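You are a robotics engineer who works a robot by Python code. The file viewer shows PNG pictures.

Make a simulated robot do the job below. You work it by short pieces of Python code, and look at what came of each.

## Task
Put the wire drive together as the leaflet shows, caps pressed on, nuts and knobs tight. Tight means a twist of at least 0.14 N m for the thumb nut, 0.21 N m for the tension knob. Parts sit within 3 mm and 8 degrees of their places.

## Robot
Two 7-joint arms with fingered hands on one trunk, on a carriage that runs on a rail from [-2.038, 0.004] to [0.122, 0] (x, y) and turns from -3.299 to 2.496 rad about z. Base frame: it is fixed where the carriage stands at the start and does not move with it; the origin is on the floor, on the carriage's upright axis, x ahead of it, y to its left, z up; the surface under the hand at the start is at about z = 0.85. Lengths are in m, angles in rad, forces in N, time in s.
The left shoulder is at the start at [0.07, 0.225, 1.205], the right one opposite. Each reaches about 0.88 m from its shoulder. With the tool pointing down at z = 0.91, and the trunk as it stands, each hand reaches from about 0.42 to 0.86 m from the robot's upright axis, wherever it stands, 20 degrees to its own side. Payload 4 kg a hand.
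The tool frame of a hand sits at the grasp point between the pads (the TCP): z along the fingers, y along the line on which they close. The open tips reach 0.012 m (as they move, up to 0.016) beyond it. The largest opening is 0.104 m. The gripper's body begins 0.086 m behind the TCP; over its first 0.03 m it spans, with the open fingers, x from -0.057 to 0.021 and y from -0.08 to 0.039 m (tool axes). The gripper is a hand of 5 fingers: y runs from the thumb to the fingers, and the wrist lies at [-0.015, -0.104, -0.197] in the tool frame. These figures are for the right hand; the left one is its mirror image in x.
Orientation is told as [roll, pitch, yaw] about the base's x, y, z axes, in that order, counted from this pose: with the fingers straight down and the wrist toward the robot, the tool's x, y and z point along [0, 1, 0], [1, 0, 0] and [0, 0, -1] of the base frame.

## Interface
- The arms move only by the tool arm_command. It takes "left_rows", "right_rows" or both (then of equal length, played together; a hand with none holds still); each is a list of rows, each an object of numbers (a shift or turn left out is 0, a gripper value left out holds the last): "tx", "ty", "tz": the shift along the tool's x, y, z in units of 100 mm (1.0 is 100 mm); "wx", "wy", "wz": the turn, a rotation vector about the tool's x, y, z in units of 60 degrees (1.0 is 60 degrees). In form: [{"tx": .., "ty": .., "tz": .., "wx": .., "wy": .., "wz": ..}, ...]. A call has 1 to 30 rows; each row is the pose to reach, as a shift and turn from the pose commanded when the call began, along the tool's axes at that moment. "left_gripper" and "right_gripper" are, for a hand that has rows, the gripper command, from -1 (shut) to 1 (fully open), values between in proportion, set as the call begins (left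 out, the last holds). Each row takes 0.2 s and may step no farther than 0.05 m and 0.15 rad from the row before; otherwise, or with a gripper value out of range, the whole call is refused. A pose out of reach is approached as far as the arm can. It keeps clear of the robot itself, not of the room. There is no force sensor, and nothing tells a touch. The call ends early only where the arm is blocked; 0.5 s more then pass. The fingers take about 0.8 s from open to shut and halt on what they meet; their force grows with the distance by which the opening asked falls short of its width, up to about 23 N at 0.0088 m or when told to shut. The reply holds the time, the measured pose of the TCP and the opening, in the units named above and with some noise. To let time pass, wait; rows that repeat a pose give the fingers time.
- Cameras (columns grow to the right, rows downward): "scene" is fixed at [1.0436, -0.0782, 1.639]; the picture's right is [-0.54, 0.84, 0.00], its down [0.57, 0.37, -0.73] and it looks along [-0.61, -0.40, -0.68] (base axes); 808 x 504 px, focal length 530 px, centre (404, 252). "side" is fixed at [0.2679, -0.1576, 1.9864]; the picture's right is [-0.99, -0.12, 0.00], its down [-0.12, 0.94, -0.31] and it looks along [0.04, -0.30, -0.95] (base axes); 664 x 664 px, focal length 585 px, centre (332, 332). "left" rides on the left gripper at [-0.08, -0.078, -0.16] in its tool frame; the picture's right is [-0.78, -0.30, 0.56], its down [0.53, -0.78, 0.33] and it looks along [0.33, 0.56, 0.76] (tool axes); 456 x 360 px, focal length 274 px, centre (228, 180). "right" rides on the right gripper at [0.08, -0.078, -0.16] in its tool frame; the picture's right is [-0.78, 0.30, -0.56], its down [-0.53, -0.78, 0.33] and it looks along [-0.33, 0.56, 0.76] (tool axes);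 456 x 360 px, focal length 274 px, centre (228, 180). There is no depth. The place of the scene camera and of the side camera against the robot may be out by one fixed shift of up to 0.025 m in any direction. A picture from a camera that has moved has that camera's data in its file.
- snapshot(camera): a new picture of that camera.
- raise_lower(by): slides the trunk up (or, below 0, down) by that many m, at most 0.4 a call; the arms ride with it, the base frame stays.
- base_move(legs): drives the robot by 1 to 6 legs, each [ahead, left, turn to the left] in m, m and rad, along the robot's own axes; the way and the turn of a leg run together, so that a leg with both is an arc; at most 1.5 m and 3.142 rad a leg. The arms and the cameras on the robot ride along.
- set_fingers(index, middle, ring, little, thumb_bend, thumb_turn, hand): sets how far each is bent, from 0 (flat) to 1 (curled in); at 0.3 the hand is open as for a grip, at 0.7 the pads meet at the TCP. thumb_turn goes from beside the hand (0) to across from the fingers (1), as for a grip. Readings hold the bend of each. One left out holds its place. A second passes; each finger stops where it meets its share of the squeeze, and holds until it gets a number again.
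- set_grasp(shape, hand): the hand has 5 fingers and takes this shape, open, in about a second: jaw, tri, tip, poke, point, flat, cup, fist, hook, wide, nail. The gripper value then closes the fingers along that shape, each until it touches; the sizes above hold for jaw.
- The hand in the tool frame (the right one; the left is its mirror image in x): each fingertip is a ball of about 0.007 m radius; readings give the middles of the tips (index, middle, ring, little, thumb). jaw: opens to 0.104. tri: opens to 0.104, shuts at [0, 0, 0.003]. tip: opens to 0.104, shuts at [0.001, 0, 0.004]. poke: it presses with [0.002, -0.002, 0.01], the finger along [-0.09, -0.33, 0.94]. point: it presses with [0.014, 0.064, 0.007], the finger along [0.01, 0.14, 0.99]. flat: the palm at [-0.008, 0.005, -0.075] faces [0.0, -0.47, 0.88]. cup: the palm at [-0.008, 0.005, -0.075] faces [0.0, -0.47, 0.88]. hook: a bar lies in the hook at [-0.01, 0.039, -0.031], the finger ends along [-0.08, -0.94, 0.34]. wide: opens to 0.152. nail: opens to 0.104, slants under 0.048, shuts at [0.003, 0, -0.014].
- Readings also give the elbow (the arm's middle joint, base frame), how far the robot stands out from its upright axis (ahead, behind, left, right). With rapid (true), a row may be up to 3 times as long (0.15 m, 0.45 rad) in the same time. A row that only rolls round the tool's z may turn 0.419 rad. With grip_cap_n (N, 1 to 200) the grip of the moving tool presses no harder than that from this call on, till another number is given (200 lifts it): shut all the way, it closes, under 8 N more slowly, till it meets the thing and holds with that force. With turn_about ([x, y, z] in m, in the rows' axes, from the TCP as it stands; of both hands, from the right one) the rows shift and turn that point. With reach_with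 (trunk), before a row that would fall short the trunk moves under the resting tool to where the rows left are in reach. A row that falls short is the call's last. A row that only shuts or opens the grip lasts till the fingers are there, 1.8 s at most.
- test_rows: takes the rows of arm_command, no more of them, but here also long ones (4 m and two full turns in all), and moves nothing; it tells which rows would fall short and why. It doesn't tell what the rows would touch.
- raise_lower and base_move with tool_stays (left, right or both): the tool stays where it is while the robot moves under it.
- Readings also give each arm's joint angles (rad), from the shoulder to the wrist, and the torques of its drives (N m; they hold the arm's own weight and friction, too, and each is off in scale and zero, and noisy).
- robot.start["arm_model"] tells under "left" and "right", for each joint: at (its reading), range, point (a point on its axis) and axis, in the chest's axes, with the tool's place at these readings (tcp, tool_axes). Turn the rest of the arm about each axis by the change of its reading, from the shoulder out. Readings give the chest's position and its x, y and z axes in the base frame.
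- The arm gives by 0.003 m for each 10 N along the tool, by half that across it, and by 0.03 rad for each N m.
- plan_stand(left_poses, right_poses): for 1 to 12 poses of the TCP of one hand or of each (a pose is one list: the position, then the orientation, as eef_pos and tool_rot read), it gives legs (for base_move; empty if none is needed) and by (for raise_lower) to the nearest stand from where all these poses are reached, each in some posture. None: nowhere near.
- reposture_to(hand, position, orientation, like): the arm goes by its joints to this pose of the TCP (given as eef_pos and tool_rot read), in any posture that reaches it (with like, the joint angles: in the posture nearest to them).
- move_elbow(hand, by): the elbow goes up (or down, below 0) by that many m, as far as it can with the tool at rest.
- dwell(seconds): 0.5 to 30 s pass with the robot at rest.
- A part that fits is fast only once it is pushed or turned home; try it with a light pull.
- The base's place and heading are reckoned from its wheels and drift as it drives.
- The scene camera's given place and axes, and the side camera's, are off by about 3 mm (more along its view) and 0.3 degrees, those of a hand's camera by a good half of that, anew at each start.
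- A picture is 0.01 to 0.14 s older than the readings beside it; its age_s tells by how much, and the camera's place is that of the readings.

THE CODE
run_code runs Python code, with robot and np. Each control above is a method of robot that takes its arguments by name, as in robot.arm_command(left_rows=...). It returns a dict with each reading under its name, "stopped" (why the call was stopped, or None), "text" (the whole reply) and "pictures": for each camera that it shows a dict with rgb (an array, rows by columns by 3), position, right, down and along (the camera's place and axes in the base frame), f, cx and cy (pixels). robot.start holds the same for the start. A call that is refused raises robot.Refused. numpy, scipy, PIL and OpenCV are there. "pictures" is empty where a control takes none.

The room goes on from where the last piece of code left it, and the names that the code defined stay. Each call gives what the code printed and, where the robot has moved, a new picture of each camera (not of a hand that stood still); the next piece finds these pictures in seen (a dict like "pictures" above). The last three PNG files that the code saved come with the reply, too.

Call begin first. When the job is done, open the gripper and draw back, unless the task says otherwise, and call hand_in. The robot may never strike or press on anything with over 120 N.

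Request:
begin()

```text
The code runs in /workdir/runs/start0.
time: 0.0
left_eef_pos: [0.6181, -0.0816, 1.1837]
left_tool_rot: [0.0, 0.0, 0.0]
left_gripper_width: 0.1037
left_shape: jaw
left_bend: [0.3, 0.3, 0.3, 0.3, 0.3, 0.97]
left_fingertips: [[-0.006, 0.058, 0.0041], [0.01, 0.0583, 0.0047], [0.0281, 0.0594, -0.0012], [0.043, 0.0566, -0.0184], [-0.0006, -0.0586, 0.0016]]
left_joint angles: [1.445, -0.173, -0.75, 1.239, 0.443, -1.927, 0.831]
left_joint torques: [20.7, 0.28, 2.36, 2.99, -0.45, 0.31, 0.02]
left_elbow: [0.4009, 0.1525, 1.1785]
right_eef_pos: [0.3193, -0.4861, 1.1167]
right_tool_rot: [-0.001, -0.001, -0.001]
right_gripper_width: 0.1038
right_shape: jaw
right_bend: [0.3, 0.3, 0.3, 0.3, 0.3, 0.97]
right_fingertips: [[0.006, 0.0583, 0.004], [-0.0116, 0.0592, 0.0038], [-0.0277, 0.0594, 0.0005], [-0.0432, 0.0569, -0.0189], [-0.0006, -0.0586, 0.0016]]
right_joint angles: [-0.253, 1.025, 1.166, 2.22, 1.414, -1.918, 0.147]
right_joint torques: [2.34, 13.25, 3.93, 0.93, -0.15, 0.8, 0.06]
right_elbow: [0.0394, -0.5262, 1.0466]
trunk travel left (down, up): [-0.7, 0.24]
robot x, y, heading: [-0.0006, 0.0033, 0.004]
stands out: [0.696, 2.258, 0.289, 0.593]
chest position: [0.0003, 0.0002, 1.2049]
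chest axes: [[1.0, 0.0, 0.0], [0.0, 1.0, 0.0], [0.0, 0.0, 1.0]]
at 0 s; pictures: scene, right, left, side
```

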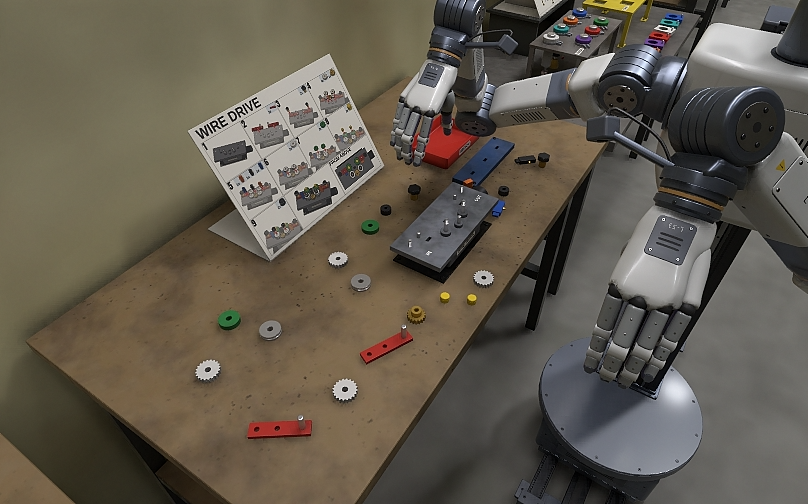

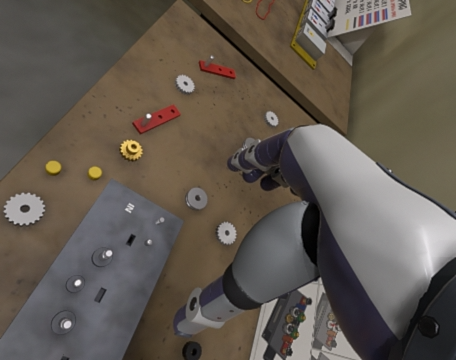

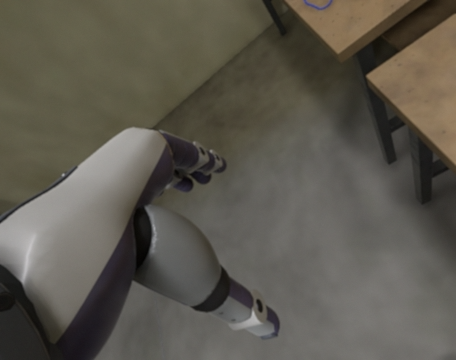

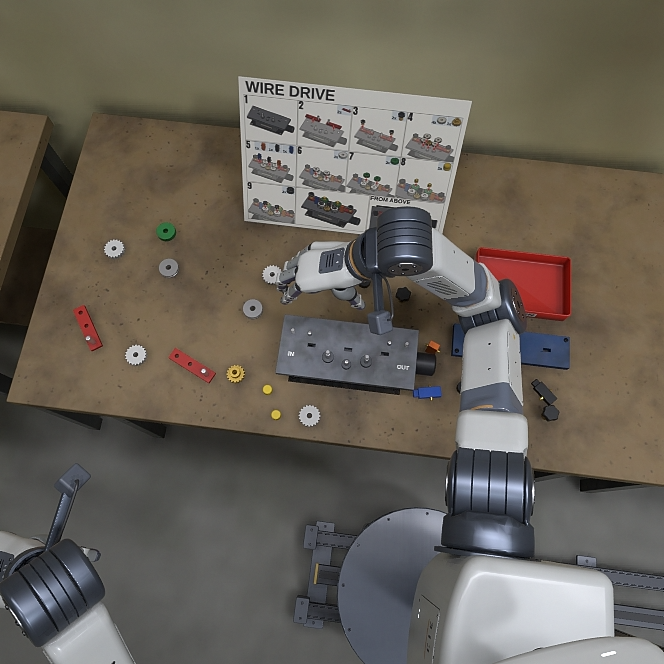

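```python
import numpy as np, cv2, os
from PIL import Image
print(robot.start.keys())
print(robot.start['arm_model'])
P=robot.start['pictures']
for k,v in P.items():
    print(k,{a:(b if a!='rgb' else b.shape) for a,b in v.items()})
def crop(p,x0,y0,x1,y1,s,name):
    im=p['rgb'] if isinstance(p,dict) else p
    c=im[y0:y1,x0:x1]
    c=cv2.resize(c,None,fx=s,fy=s,interpolation=cv2.INTER_CUBIC)
    Image.fromarray(c).save(name)
crop(P['side'],230,70,480,250,5,'a.png')
crop(P['scene'],180,45,400,270,5,'b.png')
crop(P['side'],40,200,600,450,2.5,'c.png')
print(os.getcwd())
```

```text
dict_keys(['stopped', 'text', 'time', 'left_eef_pos', 'left_tool_rot', 'left_gripper_width', 'left_shape', 'left_bend', 'left_fingertips', 'left_joint angles', 'left_joint torques', 'left_elbow', 'right_eef_pos', 'right_tool_rot', 'right_gripper_width', 'right_shape', 'right_bend', 'right_fingertips', 'right_joint angles', 'right_joint torques', 'right_elbow', 'trunk travel left (down, up)', 'robot x, y, heading', 'stands out', 'chest position', 'chest axes', 'pictures', 'arm_model'])
{'left': {'at': [1.44461, -0.17244, -0.75136, 1.23849, 0.44279, -1.92649, 0.83008], 'range': [[-1.15192, 2.96706], [-0.40143, 2.56563], [-2.56563, 2.56563], [0.03491, 2.51327], [-2.86234, 2.86234], [-2.00713, 2.00713], [-3.00197, 3.00197]], 'point': [[0.07, 0.155, 0.0], [0.07, 0.225, 0.0], [0.1697, 0.2075, -0.0126], [0.4018, 0.1532, -0.0274], [0.4507, 0.0835, 0.0329], [0.5151, -0.067, 0.1763], [0.5482, -0.067, 0.1324]], 'axis': [[0.0, -1.0, 0.0], [0.1259, 0.0, 0.992], [-0.9773, 0.1716, 0.124], [-0.2104, -0.7199, -0.6614], [-0.2959, 0.6917, -0.6588], [-0.5892, -0.675, -0.4441], [-0.6018, -0.0001, 0.7987]], 'slides': [False, False, False, False, False, False, False], 'tcp': [0.6195, -0.082, -0.021], 'tool_axes': [[-0.0002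, 1.0, 0.0], [1.0, 0.0002, -0.0001], [-0.0001, 0.0, -1.0]]}, 'right': {'at': [-0.25255, 1.02486, 1.16623, 2.22058, 1.41319, -1.91794, 0.14608], 'range': [[-1.15192, 2.96706], [-0.40143, 2.56563], [-2.56563, 2.56563], [0.03491, 2.51327], [-2.86234, 2.86234], [-2.00713, 2.00713], [-3.00197, 3.00197]], 'point': [[0.07, -0.155, 0.0], [0.07, -0.225, 0.0], [0.0567, -0.3122, -0.0513], [0.0374, -0.5251, -0.1577], [0.0974, -0.5305, -0.0725], [0.2146, -0.5007, 0.1084], [0.2477, -0.5007, 0.0645]], 'axis': [[0.0, -1.0, 0.0], [-0.9683, 0.0, 0.2498], [-0.1297, -0.8546, -0.5028], [-0.8061, -0.2044, 0.5553], [0.5382, 0.1369, 0.8316], [0.1164, -0.9893, 0.0875], [0.6018, 0.0001, -0.7987]], 'slides': [False, False, False, False, False, False, False], 'tcp': [0.319, -0.4857, -0.0888], 'tool_axes': [[-0.0001, 1.0, 0.0001], [1.0, 0.0001, 0.0], [0.0, 0.0001, -1.0]]}}
scene {'position': array([ 1.0436, -0.0782,  1.639 ]), 'right': array([-0.5441,  0.839 ,  0.    ]), 'down': array([ 0.5726,  0.3713, -0.731 ]), 'along': array([-0.6133, -0.3977, -0.6824]), 'f': 529.7, 'cx': 404.0, 'cy': 252.0, 'age_s': 0.034, 'rgb': (504, 808, 3)}
right {'position': array([ 0.2423, -0.407 ,  1.2759]), 'right': array([ 0.2969, -0.7754,  0.5573]), 'down': array([-0.777 , -0.5354, -0.3311]), 'along': array([ 0.5551, -0.3347, -0.7615]), 'f': 274.4, 'cx': 228.0, 'cy': 180.0, 'age_s': 0.026, 'rgb': (360, 456, 3)}
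left {'position': array([ 0.5419, -0.1617,  1.3434]), 'right': array([-0.2957, -0.7764, -0.5566]), 'down': array([-0.7766,  0.5347, -0.3333]), 'along': array([ 0.5563,  0.3338, -0.761 ]), 'f': 274.4, 'cx': 228.0, 'cy': 180.0, 'age_s': 0.04, 'rgb': (360, 456, 3)}
side {'position': array([ 0.2679, -0.1576,  1.9864]), 'right': array([-0.9926, -0.1212,  0.    ]), 'down': array([-0.1153,  0.9447, -0.307 ]), 'along': array([ 0.0372, -0.3047, -0.9517]), 'f': 584.7, 'cx': 332.0, 'cy': 332.0, 'age_s': 0.027, 'rgb': (664, 664, 3)}
/workdir/runs/start0
at 0 s; pictures: a.png, b.png, c.png
```

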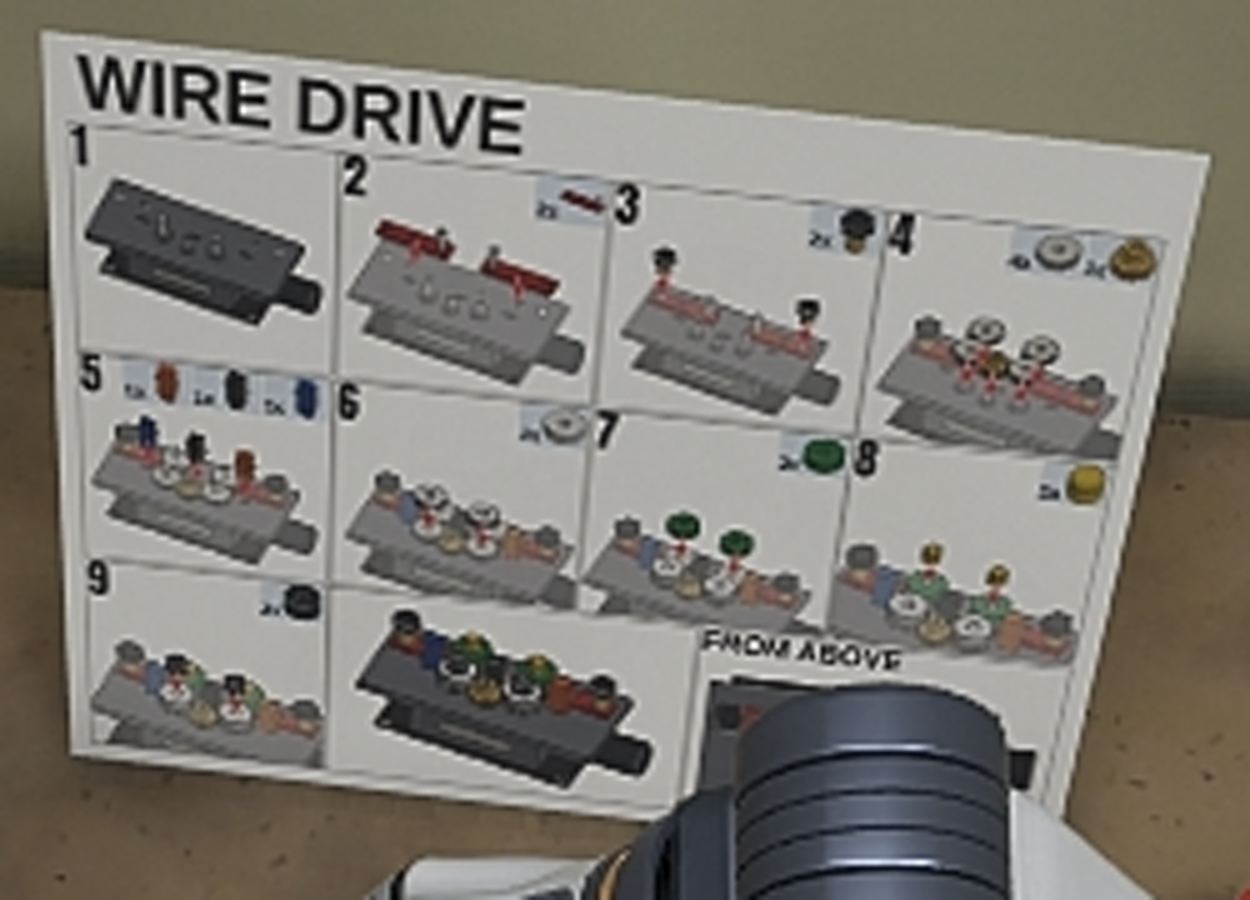

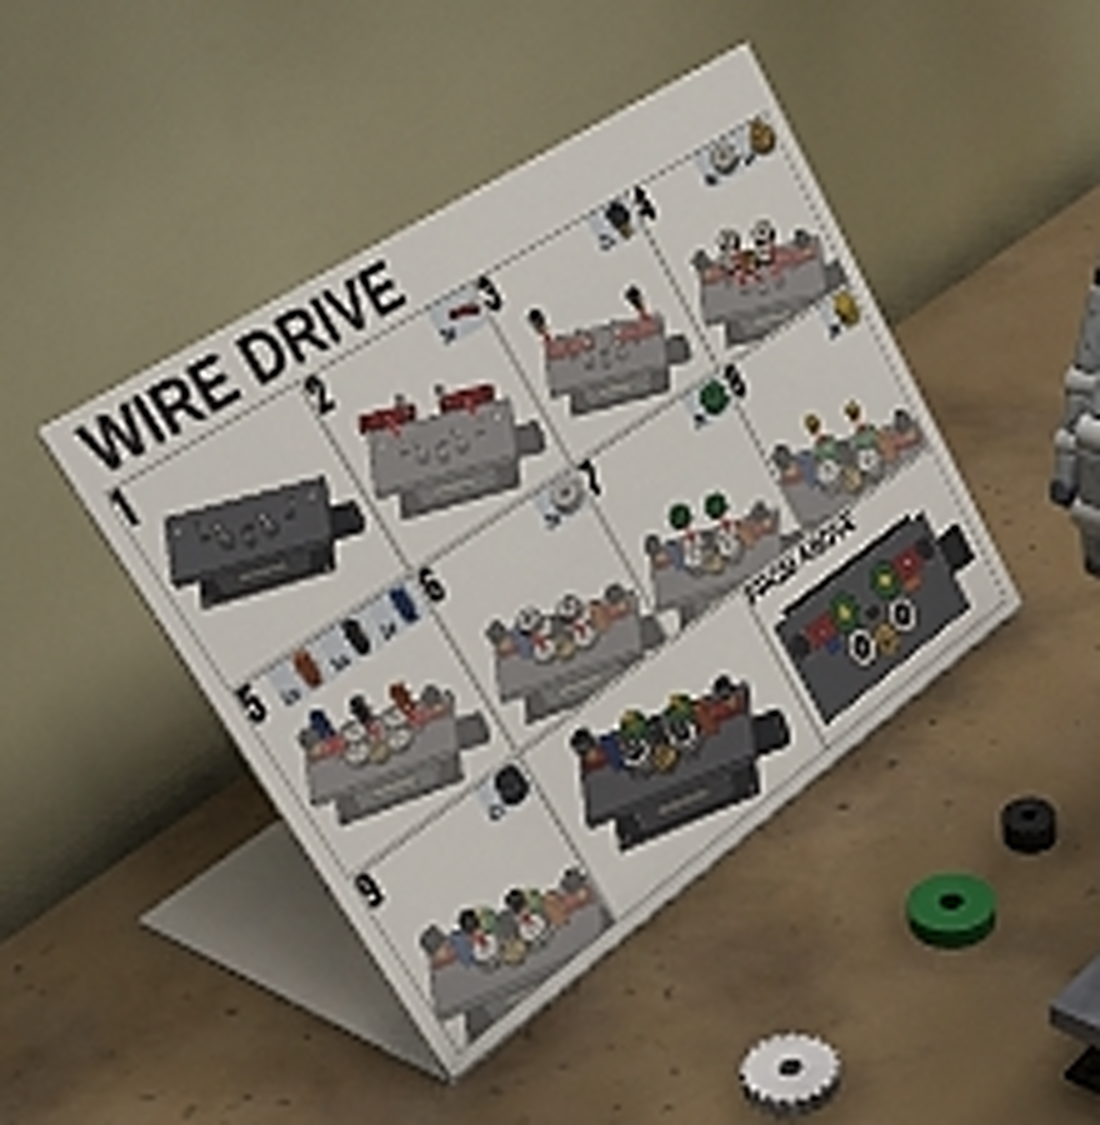

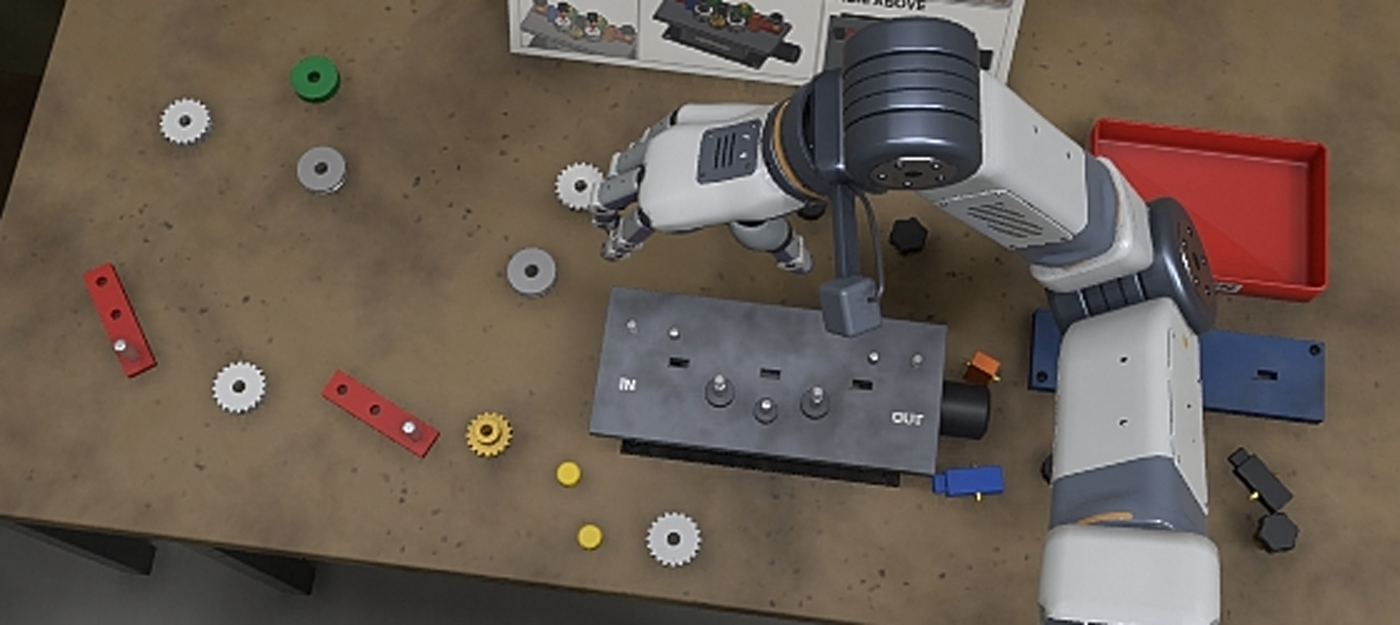

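```python
from scipy.spatial.transform import Rotation as Rot
np.set_printoptions(precision=4,suppress=True,linewidth=160)
R0=np.array([[0,1,0],[1,0,0],[0,0,-1.]]).T
def rpy2R(r): return Rot.from_euler('xyz',r).as_matrix()@R0
def R2rpy(R): return Rot.from_matrix(R@R0.T).as_euler('xyz')
def ray(p,u,v):
    d=p['along']+p['right']*(u-p['cx'])/p['f']+p['down']*(v-p['cy'])/p['f']
    return np.array(p['position']),d/np.linalg.norm(d)
def onz(p,u,v,z):
    o,d=ray(p,u,v); return o+d*(z-o[2])/d[2]
def proj(p,X):
    d=np.asarray(X)-p['position']; z=d@p['along']
    return np.stack([p['cx']+p['f']*(d@p['right'])/z,p['cy']+p['f']*(d@p['down'])/z],-1)
def tri(obs):
    A=np.zeros((3,3));b=np.zeros(3);rs=[]
    for p,u,v in obs:
        o,d=ray(p,u,v);M=np.eye(3)-np.outer(d,d);A+=M;b+=M@o;rs.append((o,M))
    X=np.linalg.solve(A,b)
    return X,[round(float(np.linalg.norm(M@(X-o))),4) for o,M in rs]
S=P['side'];C=P['scene'];H=P['right']
pts={'gearA':((114,248.5),(208,370),(272,119)),'green1':((166,231),(229,319),None),'grey1':((168.5,267.5),(270,329),None),
'gearB':((135.5,354.5),(345,390),(185,84)),'grey2':((252.5,308.5),(360,281),(197,198)),'gearC':((272,274),(338,259),(226,233)),
'pinion':((235.5,373),(416,312),(132,149)),'cap1':((267.3,389.5),(445,296),(95,172)),'cap2':((276,414.7),(471.5,298),(53,167)),'gearD':((309.3,415.5),(483,278),(24,209)),
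'knob1':((403.5,294.5),(414.5,189),None),'knob2':((550.5,413),(543.5,157),None)}
for k,(a,b,c) in pts.items():
    o=[(S,*a),(C,*b)]
    s=f'{k} {tri(o)}'
    if c: s+=f'  side+hand {tri([(S,*a),(H,*c)])}  scene+hand {tri([(C,*b),(H,*c)])}'
    print(s)
crop(P['scene'],340,110,580,340,5,'b.png')
crop(P['right'],0,40,300,360,4,'c.png')
```

```text
gearA (array([ 0.7868, -0.6412,  0.8762]), [0.0012, 0.0012])  side+hand (array([ 0.8006, -0.6526,  0.8452]), [0.0008, 0.0008])  scene+hand (array([ 0.7826, -0.6475,  0.8618]), [0.0046, 0.0046])
green1 (array([ 0.6876, -0.6951,  0.8755]), [0.0015, 0.0015])
grey1 (array([ 0.6645, -0.6128,  0.8774]), [0.002, 0.002])
gearB (array([ 0.6907, -0.4214,  0.8759]), [0.0015, 0.0015])  side+hand (array([ 0.7001, -0.4243,  0.8473]), [0.0024, 0.0024])  scene+hand (array([ 0.6843, -0.425 ,  0.8627]), [0.0037, 0.0037])
grey2 (array([ 0.4777, -0.546 ,  0.8773]), [0.0032, 0.0032])  side+hand (array([ 0.4827, -0.5526,  0.8442]), [0.0015, 0.0015])  scene+hand (array([ 0.4715, -0.5488,  0.8681]), [0.0056, 0.0056])
gearC (array([ 0.45  , -0.625 ,  0.8753]), [0.0018, 0.0018])  side+hand (array([ 0.4564, -0.6386,  0.8347]), [0.0015, 0.0015])  scene+hand (array([ 0.4438, -0.6273,  0.8654]), [0.0056, 0.0056])
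pinion (array([ 0.4879, -0.4087,  0.8808]), [0.0029, 0.0029])  side+hand (array([ 0.4914, -0.4101,  0.8534]), [0.0021, 0.0021])  scene+hand (array([ 0.4808, -0.4118,  0.8719]), [0.0038, 0.0038])
cap1 (array([ 0.4216, -0.3842,  0.8787]), [0.0028, 0.0028])  side+hand (array([ 0.4231, -0.385 ,  0.8535]), [0.002, 0.002])  scene+hand (array([ 0.4151, -0.3872,  0.8715]), [0.0029, 0.0029])
cap2 (array([ 0.3977, -0.3385,  0.878 ]), [0.0033, 0.0033])  side+hand (array([ 0.3979, -0.3375,  0.8553]), [0.0022, 0.0022])  scene+hand (array([ 0.3912, -0.3416,  0.8715]), [0.0028, 0.0028])
gearD (array([ 0.3347, -0.3453,  0.875 ]), [0.0034, 0.0034])  side+hand (array([ 0.3326, -0.3439,  0.8554]), [0.0029, 0.0029])  scene+hand (array([ 0.3282, -0.3478,  0.8695]), [0.0032, 0.0032])
knob1 (array([ 0.1787, -0.6062,  0.8945]), [0.0032, 0.0032])
knob2 (array([-0.1154, -0.4022,  0.8953]), [0.0041, 0.0041])
at 0 s; pictures: b.png, c.png
```

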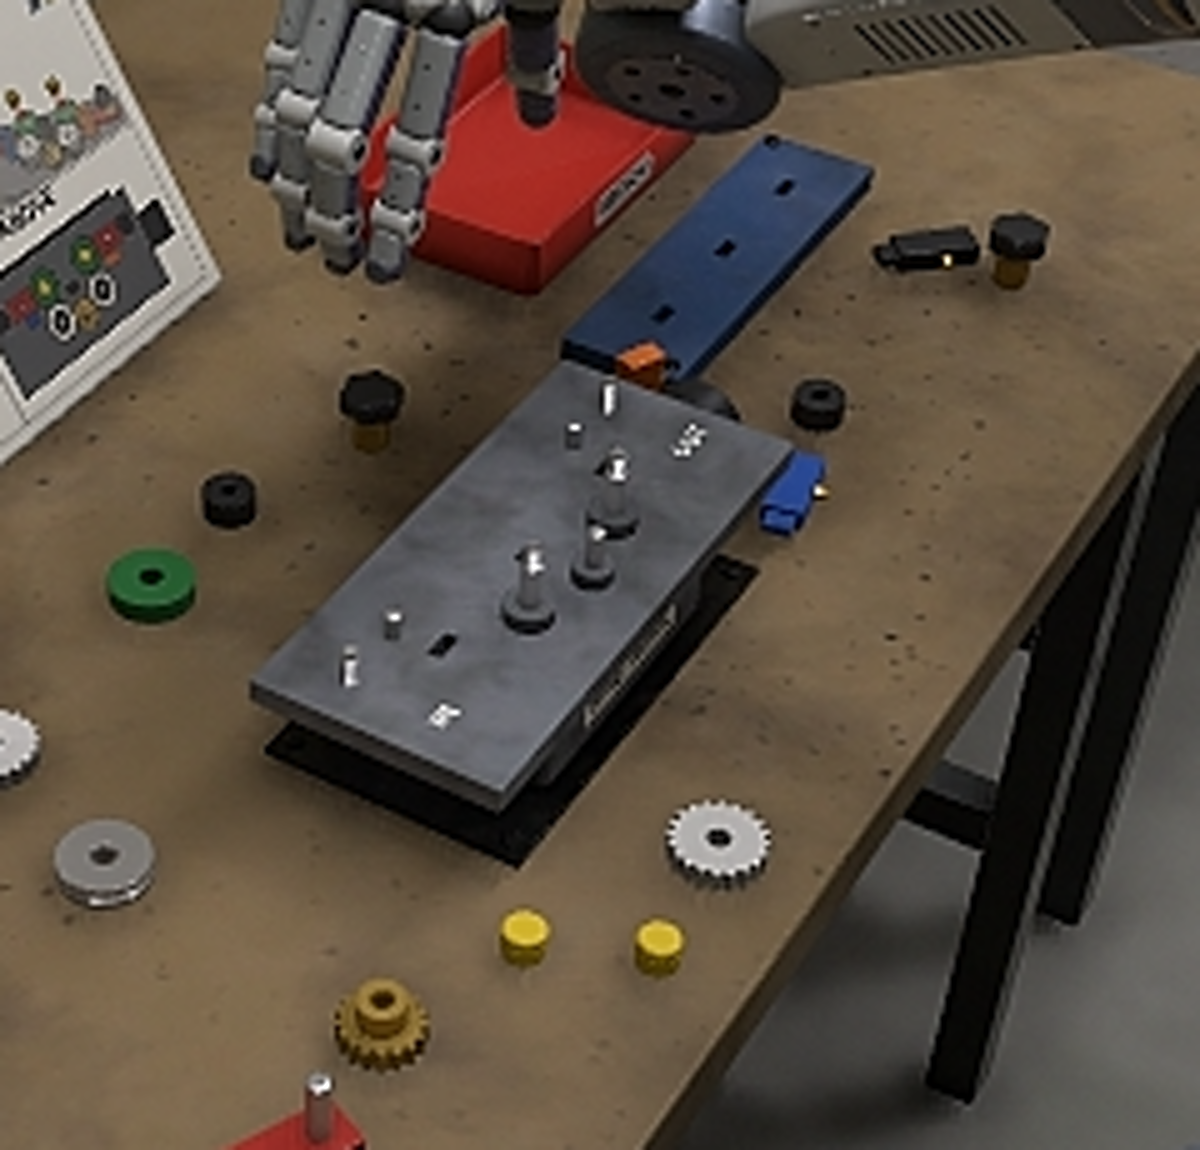

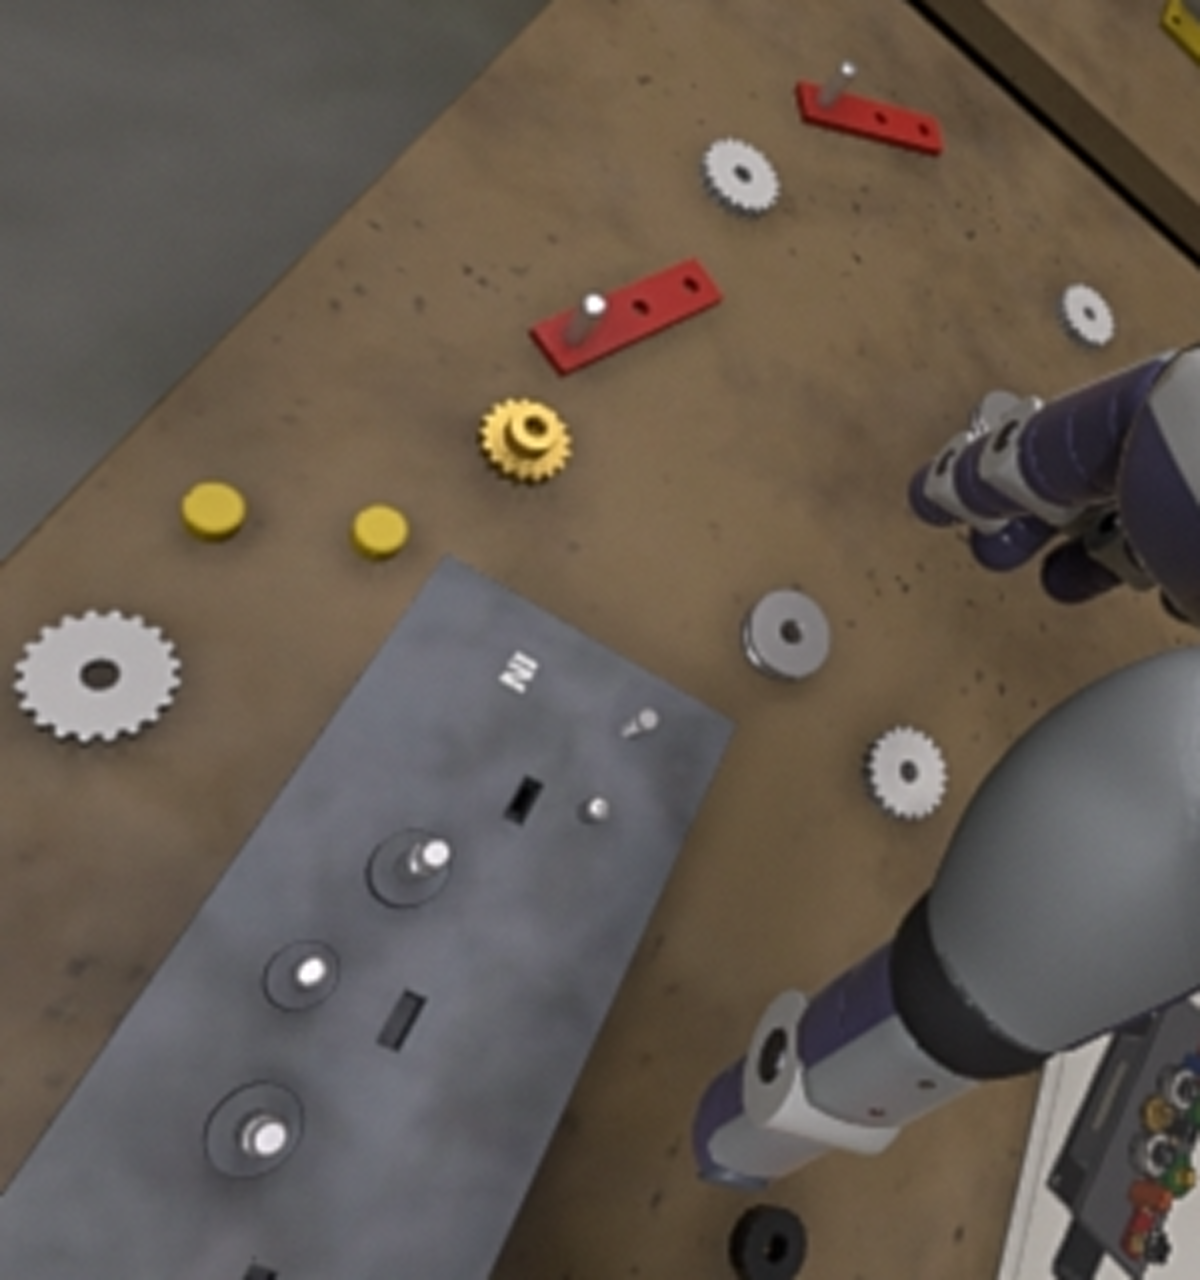

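```python
import time
t=time.time()
for i in range(4):
    r=robot.snapshot(camera='right'); 
    p=r['pictures']['right']; print(r.get('right_eef_pos'),r.get('right_tool_rot'),p['position'],p['along'],r.get('time'))
print(r['text']); print(time.time()-t)
for i in range(3):
    r=robot.dwell(seconds=0.5); print(r['right_eef_pos'],r['right_tool_rot'],r['right_joint angles'],r['right_joint torques'],r['robot x, y, heading'],r['chest position'])
for k,(a,b) in {'TL':((238.5,76.5),(188,131)),'TR':((472,101.5),(329.5,53.5)),'BL':((244.5,220.5),(270.5,261)),'BR':((443,237),(384,165.5))}.items():
    print(k,tri([(S,*a),(C,*b)]))
```

```text
None None [ 0.2423 -0.407   1.2759] [ 0.5551 -0.3347 -0.7615] None
None None [ 0.2423 -0.407   1.2759] [ 0.5551 -0.3347 -0.7615] None
None None [ 0.2423 -0.407   1.2759] [ 0.5551 -0.3347 -0.7615] None
None None [ 0.2423 -0.407   1.2759] [ 0.5551 -0.3347 -0.7615] None
taken
1.8135349750518799
[0.3192, -0.4862, 1.1166] [-0.001, -0.001, -0.001] [-0.253, 1.025, 1.166, 2.22, 1.414, -1.918, 0.147] [1.86, 13.5, 3.75, 0.18, -0.12, 0.82, 0.05] [-0.0006, 0.0033, 0.004] [0.0003, 0.0002, 1.2049]
[0.3192, -0.4862, 1.1167] [-0.001, -0.001, -0.001] [-0.253, 1.025, 1.166, 2.22, 1.414, -1.918, 0.147] [1.67, 12.73, 4.37, 0.26, -0.18, 0.79, 0.09] [-0.0006, 0.0033, 0.004] [0.0003, 0.0002, 1.2049]
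[0.3192, -0.4862, 1.1167] [-0.001, -0.001, -0.001] [-0.253, 1.025, 1.166, 2.22, 1.414, -1.918, 0.147] [2.28, 12.67, 4.35, 0.49, -0.11, 0.78, 0.02] [-0.0006, 0.0033, 0.004] [0.0003, 0.0002, 1.2049]
TL (array([ 0.5272, -0.8918,  1.1288]), [0.0016, 0.0016])
TR (array([ 0.1087, -0.8898,  1.1296]), [0.0031, 0.0031])
BL (array([ 0.5281, -0.7423,  0.871 ]), [0.0018, 0.0018])
BR (array([ 0.1031, -0.7521,  0.8678]), [0.0022, 0.0022])
at 2 s; pictures: scene, side
```

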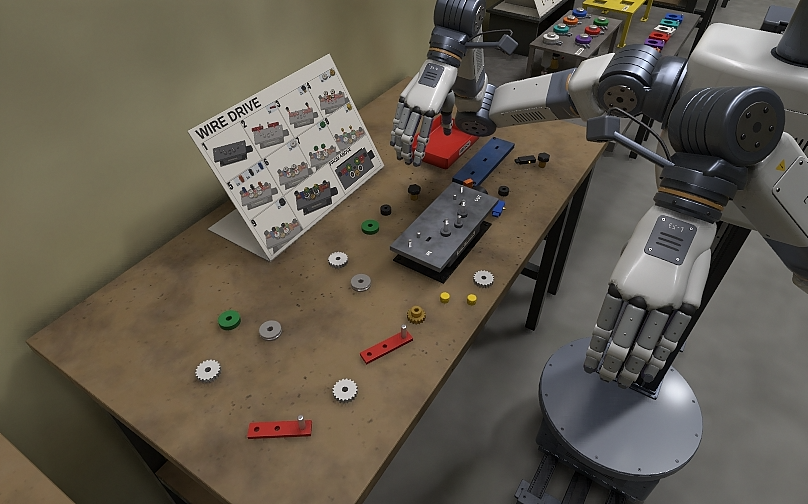

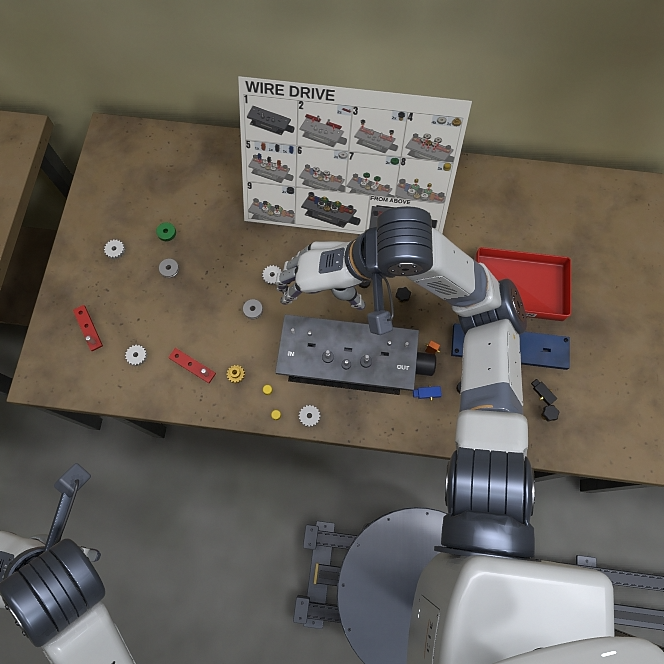

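```python
lib=r'''
import numpy as np, cv2, os, time, pickle
from PIL import Image
from scipy.spatial.transform import Rotation as Rot
from scipy.optimize import least_squares
AM=robot.start['arm_model']
def rodr(a,t):
    K=np.array([[0,-a[2],a[1]],[a[2],0,-a[0]],[-a[1],a[0],0]])
    return np.eye(3)+np.sin(t)*K+(1-np.cos(t))*K@K
_M={}
for h in AM:
    m=AM[h]; ax=np.array(m['axis']); ax/=np.linalg.norm(ax,axis=1)[:,None]
    U,_,Vt=np.linalg.svd(np.array(m['tool_axes']).T)
    _M[h]=dict(at=np.array(m['at']),rng=np.array(m['range']),pt=np.array(m['point']),ax=ax,tcp=np.array(m['tcp']),R=U@Vt)
def fk(h,q,full=False):
    m=_M[h];R=np.eye(3);t=np.zeros(3);P=[];A=[]
    for i in range(7):
        P.append(R@m['pt'][i]+t);A.append(R@m['ax'][i])
        Ri=rodr(m['ax'][i],q[i]-m['at'][i]);ti=m['pt'][i]-Ri@m['pt'][i]
        t=R@ti+t;R=R@Ri
    p=R@m['tcp']+t;Rt=R@m['R']
    if not full: return p,Rt
    P=np.array(P);A=np.array(A)
    J=np.vstack([np.cross(A,p-P).T,A.T])
    return p,Rt,J,P
def ik(h,p,R,q0,marg=0.03,it=80):
    m=_M[h];q=np.array(q0,float);lo=m['rng'][:,0]+marg;hi=m['rng'][:,1]-marg
    q=np.clip(q,lo,hi)
    W=np.array([1,1,1,.3,.3,.3])
    for k in range(it):
        pp,RR,J,P=fk(h,q,True)
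        e=np.r_[p-pp,cv2.Rodrigues(R@RR.T)[0].ravel()]*W
        if np.linalg.norm(e)<2e-4: return q,True
        Jw=J*W[:,None];free=np.ones(7,bool)
        for _ in range(3):
            Jf=Jw*free
            dq=Jf.T@np.linalg.solve(Jf@Jf.T+1e-4*np.eye(6),e)
            bad=((q<=lo+1e-9)&(dq<0))|((q>=hi-1e-9)&(dq>0))
            if not bad.any():break
            free&=~bad
        dq*=min(1,0.4/(np.abs(dq).max()+1e-12))
        q=np.clip(q+dq,lo,hi)
    return q,False
def Rz(a): return rodr([0,0,1.],a)
def Rx(a): return rodr([1.,0,0],a)
def Ry(a): return rodr([0,1.,0],a)
D=np.pi/180
'''
open('lib1.py','w').write(lib); exec(lib)
rng=np.random.default_rng(0)
def yawrange(h,X,stand,zc=1.205):
    c=np.array([stand[0],0,zc]);Rc=Rz(stand[1]);out=''
    q=_M[h]['at'].copy()
    for y in range(-210,91,15):
        R=Rc.T@Rz(y*D)@R0;p=Rc.T@(np.array(X)-c)
        ok=False
        for s in [q,_M['right']['at']*( [1,1,-1,1,-1,1,-1] if h=='left' else 1),[0.3,0.3,0,1.5,0,-1,0],[0.3,0.8,1,1.5,1,-1,1],[0.3,0.8,-1,1.5,-1,-1,-1],[0.3,0.8,-1,1.5,1,1,-1]]:
            qq,ok=ik(h,p,R,s,it=40)
            if ok: q=qq;break
        out+='#' if ok else '.'
    return out
t=time.time()
print('yaw -210..90 step 15')
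for stand in [(0.12,-60*D),(0.12,-75*D)]:
  for zc in [1.205,1.35]:
    print(stand,zc)
    for n,X in {'asm':(0.28,-0.47,0.93),'gearA':(0.79,-0.645,0.86),'arm2':(0.79,-0.46,0.86),'gearD':(0.33,-0.345,0.86),'knob2':(-0.12,-0.40,0.88),'nut':(0.25,-0.62,0.86)}.items():
        print('%6s'%n,'L',yawrange('left',X,stand,zc),'R',yawrange('right',X,stand,zc))
print(time.time()-t)
```

```text
yaw -210..90 step 15
(0.12, -1.0471975511965976) 1.205
   asm L ############....#...# R ###..################
 gearA L ..................... R .....................
  arm2 L .......#########..... R .....................
 gearD L ##############...#### R ####...##############
 knob2 L ..................... R ##.........##########
   nut L ....#######.......... R #####################
(0.12, -1.0471975511965976) 1.35
   asm L ##############.#..... R ##..#################
 gearA L ..................... R .....................
  arm2 L .........#####....... R .....................
 gearD L ################.#### R ####.################
 knob2 L ..................... R #####################
   nut L .......##............ R ..################...
(0.12, -1.3089969389957472) 1.205
   asm L ##################### R #......##############
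 gearA L ..................... R .....................
  arm2 L ......############... R .....................
 gearD L ##############..##### R ###....##############
 knob2 L ...##................ R ####......###########
   nut L ..#############...... R ...###############...
(0.12, -1.3089969389957472) 1.35
   asm L ###############...### R #..##################
 gearA L ..................... R .....................
  arm2 L .......#########..... R .....................
 gearD L ##################### R ....#################
 knob2 L ....#................ R #####################
   nut L ....#########........ R .....###########.....
59.47252535820007
at 2 s; pictures: none, as the robot has not moved
```

```python
r=robot.raise_lower(by=0.12); print(r['stopped'])
r=robot.base_move(legs=[[0.118,0,0],[0,0,-1.5708]]); print(r['text'])
```

```text
None
time: 8.8
left_eef_pos: [0.0348, -0.6201, 1.3044]
left_tool_rot: [0.002, 0.0, -1.575]
left_gripper_width: 0.1036
left_shape: jaw
left_bend: [0.3, 0.3, 0.3, 0.3, 0.3, 0.97]
left_fingertips: [[-0.006, 0.058, 0.0041], [0.01, 0.0583, 0.0047], [0.0281, 0.0594, -0.0012], [0.043, 0.0566, -0.0184], [-0.0006, -0.0586, 0.0016]]
left_joint angles: [1.447, -0.173, -0.752, 1.237, 0.445, -1.927, 0.829]
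left_joint torques: [20.44, 0.09, 3.25, 3.87, -0.46, 0.34, 0.13]
left_elbow: [0.269, -0.4006, 1.2955]
right_eef_pos: [-0.3681, -0.3169, 1.2369]
right_tool_rot: [-0.002, 0.003, -1.575]
right_gripper_width: 0.1038
right_shape: jaw
right_bend: [0.3, 0.3, 0.3, 0.3, 0.3, 0.97]
right_fingertips: [[0.006, 0.0583, 0.004], [-0.0116, 0.0592, 0.0038], [-0.0277, 0.0594, 0.0005], [-0.0432, 0.0569, -0.0189], [-0.0006, -0.0586, 0.0016]]
right_joint angles: [-0.255, 1.028, 1.168, 2.218, 1.415, -1.916, 0.148]
right_joint torques: [1.27, 12.73, 4.02, 0.77, -0.13, 0.77, 0.08]
right_elbow: [-0.406, -0.0333, 1.1665]
trunk travel left (down, up): [-0.819, 0.121]
robot x, y, heading: [0.1179, -0.0009, -1.57]
stands out: [0.696, 0.228, 0.289, 2.376]
chest position: [0.1181, -0.0004, 1.3237]
chest axes: [[-0.0039, -1.0, -0.0002], [1.0, -0.0039, -0.0003], [0.0003, -0.0002, 1.0]]
at 9 s; pictures: scene, right, left, side
```

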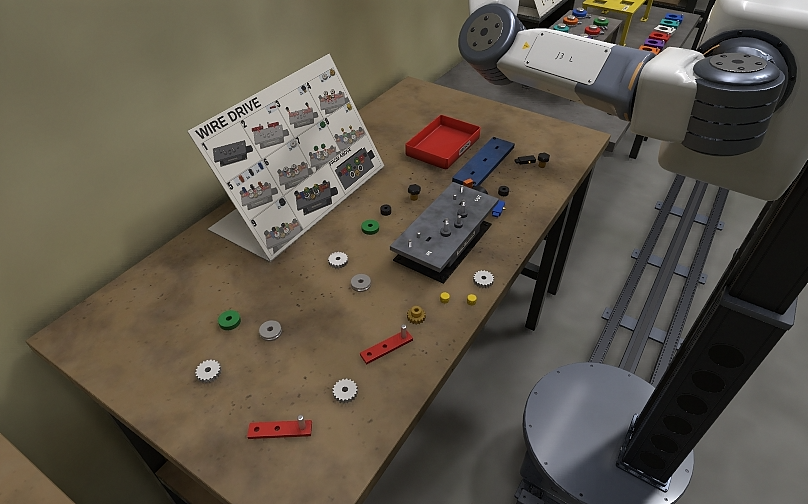

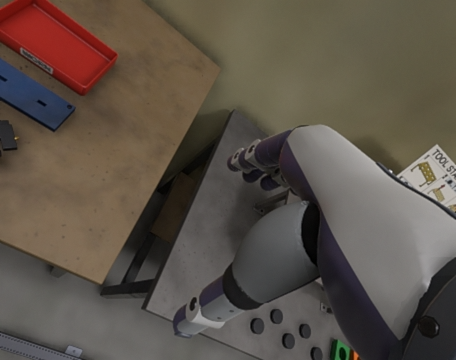

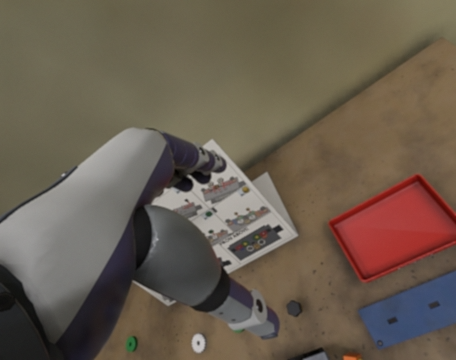

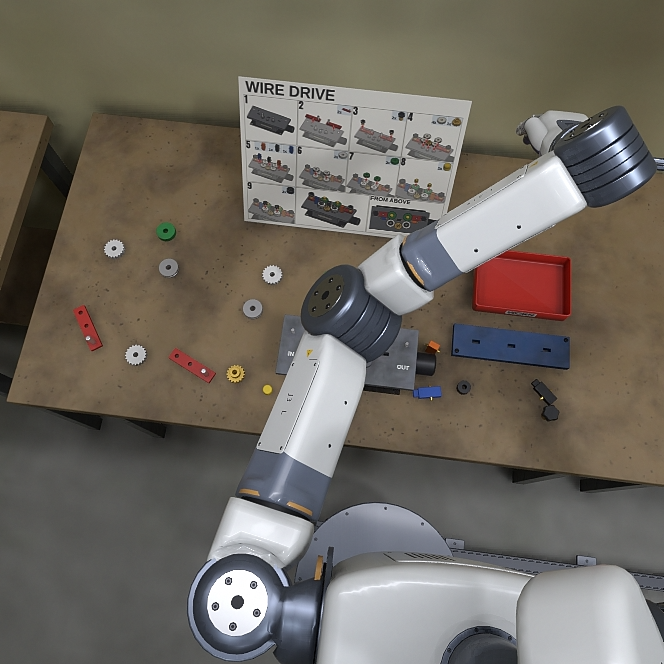

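```python
lib=r'''
ST={}
PICS=[]
LAST={}
def upd(r):
    for k,v in r.items():
        if k not in('pictures',): ST[k]=v
    for k,v in r.get('pictures',{}).items(): LAST[k]=v
    return r
def pose(h): return np.array(ST[h+'_eef_pos']),rpy2R(ST[h+'_tool_rot'])
def TR(yaw,tilt=0,side=0):
    """tool orientation: yaw (deg) about base z; tilt (deg) about tool x; side (deg) about tool y"""
    return Rz(yaw*D)@R0@Rx(tilt*D)@Ry(side*D)
def mkrows(p0,Rs,way,step=0.04,rstep=0.13):
    rows=[];pa,Ra=p0,Rs
    for w in way:
        p,R=np.asarray(w[0],float),w[1]
        st=w[2] if len(w)>2 else step
        rv=Rot.from_matrix(Ra.T@R).as_rotvec()
        n=max(1,int(np.ceil(max(np.linalg.norm(p-pa)/st,np.linalg.norm(rv)/rstep)-1e-6)))
        for i in range(1,n+1):
            pi=pa+(p-pa)*i/n;Ri=Ra@Rot.from_rotvec(rv*i/n).as_matrix()
            rows.append((pi,Ri))
        pa,Ra=p,R
    return rows
def torow(p0,Rs,p,R):
    t=Rs.T@(p-p0)*10;w=Rot.from_matrix(Rs.T@R).as_rotvec()/(np.pi/3)
    return dict(tx=float(t[0]),ty=float(t[1]),tz=float(t[2]),wx=float(w[0]),wy=float(w[1]),wz=float(w[2]))
def path(h,way,step=0.04,rstep=0.13,grip=None,**kw):
    p0,Rs=pose(h)
    rows=mkrows(p0,Rs,way,step,rstep)
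    while rows:
        part,rows=rows[:30],rows[30:]
        a={h+'_rows':[torow(p0,Rs,*x) for x in part]}
        if grip is not None:a[h+'_gripper']=float(grip)
        r=upd(robot.arm_command(**a,**kw))
        if r['stopped']:
            print('STOPPED',r['stopped']);return r
        p0,Rs=part[-1]
    return r
def err(h,p,R):
    pp,RR=pose(h);return np.asarray(p)-pp,Rot.from_matrix(R@RR.T).as_rotvec()
def go(h,p,R=None,step=0.04,fine=0,tol=0.0003,**kw):
    if R is None:R=pose(h)[1]
    r=path(h,[(p,R)],step,**kw)
    for i in range(fine):
        if r['stopped']:break
        e,w=err(h,p,R)
        if np.linalg.norm(e)<tol and np.linalg.norm(w)<0.004:break
        r=path(h,[(p,R)],step)
    e,w=err(h,p,R)
    if np.linalg.norm(e)>0.003 or np.linalg.norm(w)>0.02: print('off by',e,w)
    return r
def rel(h,d,step=0.04,**kw):
    p,R=pose(h);return path(h,[(p+np.array(d,float),R)],step,**kw)
def test(h,way):
    p0,Rs=pose(h)
    r=robot.test_rows(**{h+'_rows':[torow(p0,Rs,np.asarray(w[0],float),w[1]) for w in way]})
    return r['text']
def snap(c):
    p=robot.snapshot(camera=c)['pictures'][c];LAST[c]=p;return p
def avg(c,n=4):
    ps=[snap(c) for i in range(n)];p=dict(ps[-1])
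    p['rgb']=np.clip(np.mean([q['rgb'].astype(np.float32) for q in ps],0)+.5,0,255).astype(np.uint8)
    if c in('left','right'):
        p['tp'],p['tR']=pose(c);p['tips']=np.array(ST[c+'_fingertips'])
    p['cam']=c;PICS.append(p);p['id']=len(PICS)-1
    return p
def show(h):
    print(h,np.array(ST[h+'_eef_pos']),np.round(np.array(ST[h+'_tool_rot'])/D,1),'w',ST[h+'_gripper_width'],'q',ST[h+'_joint angles'],'elbow',ST[h+'_elbow'])
CAMT={'right':(np.array([0.08,-0.078,-0.16]),np.array([[-0.78,0.30,-0.56],[-0.53,-0.78,0.33],[-0.33,0.56,0.76]]).T),
      'left':(np.array([-0.08,-0.078,-0.16]),np.array([[-0.78,-0.30,0.56],[0.53,-0.78,0.33],[0.33,0.56,0.76]]).T)}
def campose(h,cpos,look,up=(0,0,1),roll=0):
    a=np.array(look,float)-cpos;a/=np.linalg.norm(a);r=np.cross(a,up);r/=np.linalg.norm(r);d=np.cross(a,r)
    Rc=np.stack([r,d,a],1)@Rz(roll*D)
    U,_,Vt=np.linalg.svd(CAMT[h][1]);R=Rc@(U@Vt).T
    return np.array(cpos)-R@CAMT[h][0],R
'''
open('lib2.py','w').write(lib); exec(lib)
upd(r)
S0=P['side'];C0=P['scene']
# keep empty table views
crop(seen['side'],410,230,600,440,6,'a.png')
for h in('left','right'):
    p=seen[h];tp,tR=pose(h)
    print(h,tR.T@(p['position']-tp),(tR.T@np.stack([p['right'],p['down'],p['along']],1)).T)
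way=[((0.42,-0.62,1.2),TR(-90))]
print(test('left',way))
```

```text
left [-0.0808 -0.0776 -0.1597] [[-0.7784 -0.2962  0.5536]
 [ 0.5334 -0.7773  0.3339]
 [ 0.3314  0.5552  0.7629]]
right [ 0.0807 -0.0764 -0.1595] [[-0.7765  0.2945 -0.5571]
 [-0.5347 -0.7757  0.3352]
 [-0.3334  0.5582  0.7598]]
every row is in reach
left fingertips at the last pose, as now bent (base frame): [[0.413, -0.677, 1.196], [0.43, -0.678, 1.195], [0.447, -0.679, 1.199], [0.462, -0.676, 1.218], [0.419, -0.56, 1.197]]
at 9 s; pictures: scene, side, a.png
```

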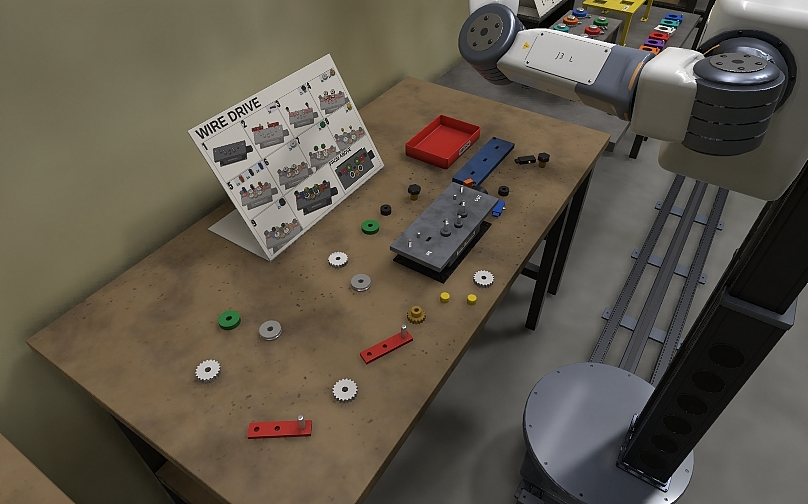

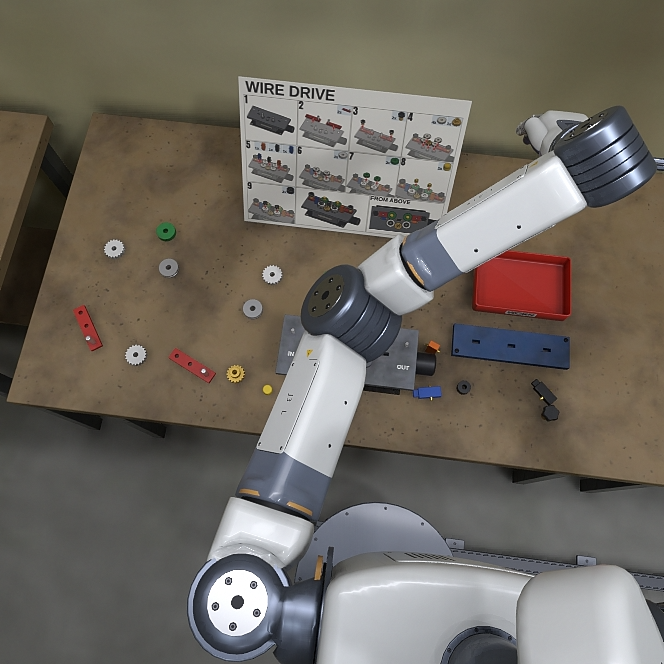

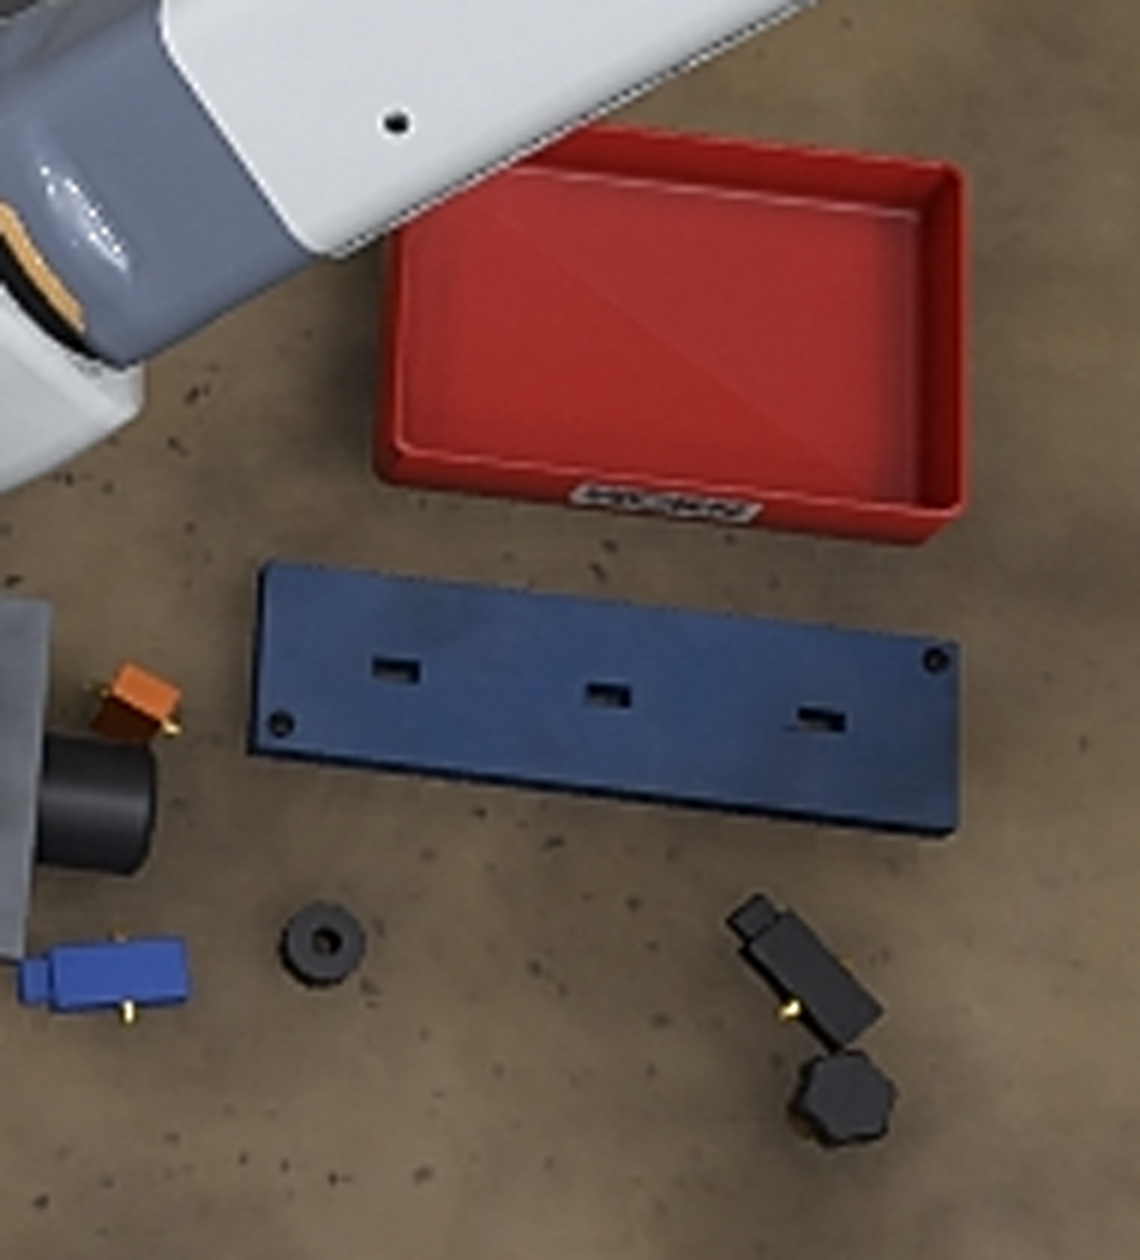

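```python
go('left',(0.42,-0.62,1.2),TR(-90),grip=-0.9);show('left')
go('left',(0.52,-0.69,1.06),TR(-90));show('left')
p=avg('left'); crop(p,0,0,456,360,2.5,'a.png')
```

```text
off by [0.0036 0.     0.    ] [0.     0.002  0.0062]
left [ 0.4164 -0.62    1.2   ] [  0.1   0.  -90.4] w 0.0048 q [1.154, 0.883, -0.752, 1.73, 0.972, -1.553, 0.583] elbow [0.5971, -0.2883, 1.2459]
off by [-0.0034  0.0002  0.0031] [ 0.     -0.002  -0.0018]
left [ 0.5234 -0.6902  1.0569] [ -0.1   0.  -89.9] w 0.0053 q [0.979, 0.862, -0.777, 1.272, 0.967, -1.117, 0.246] elbow [0.5885, -0.2745, 1.2086]
at 13 s; pictures: scene, left, side, a.png
```

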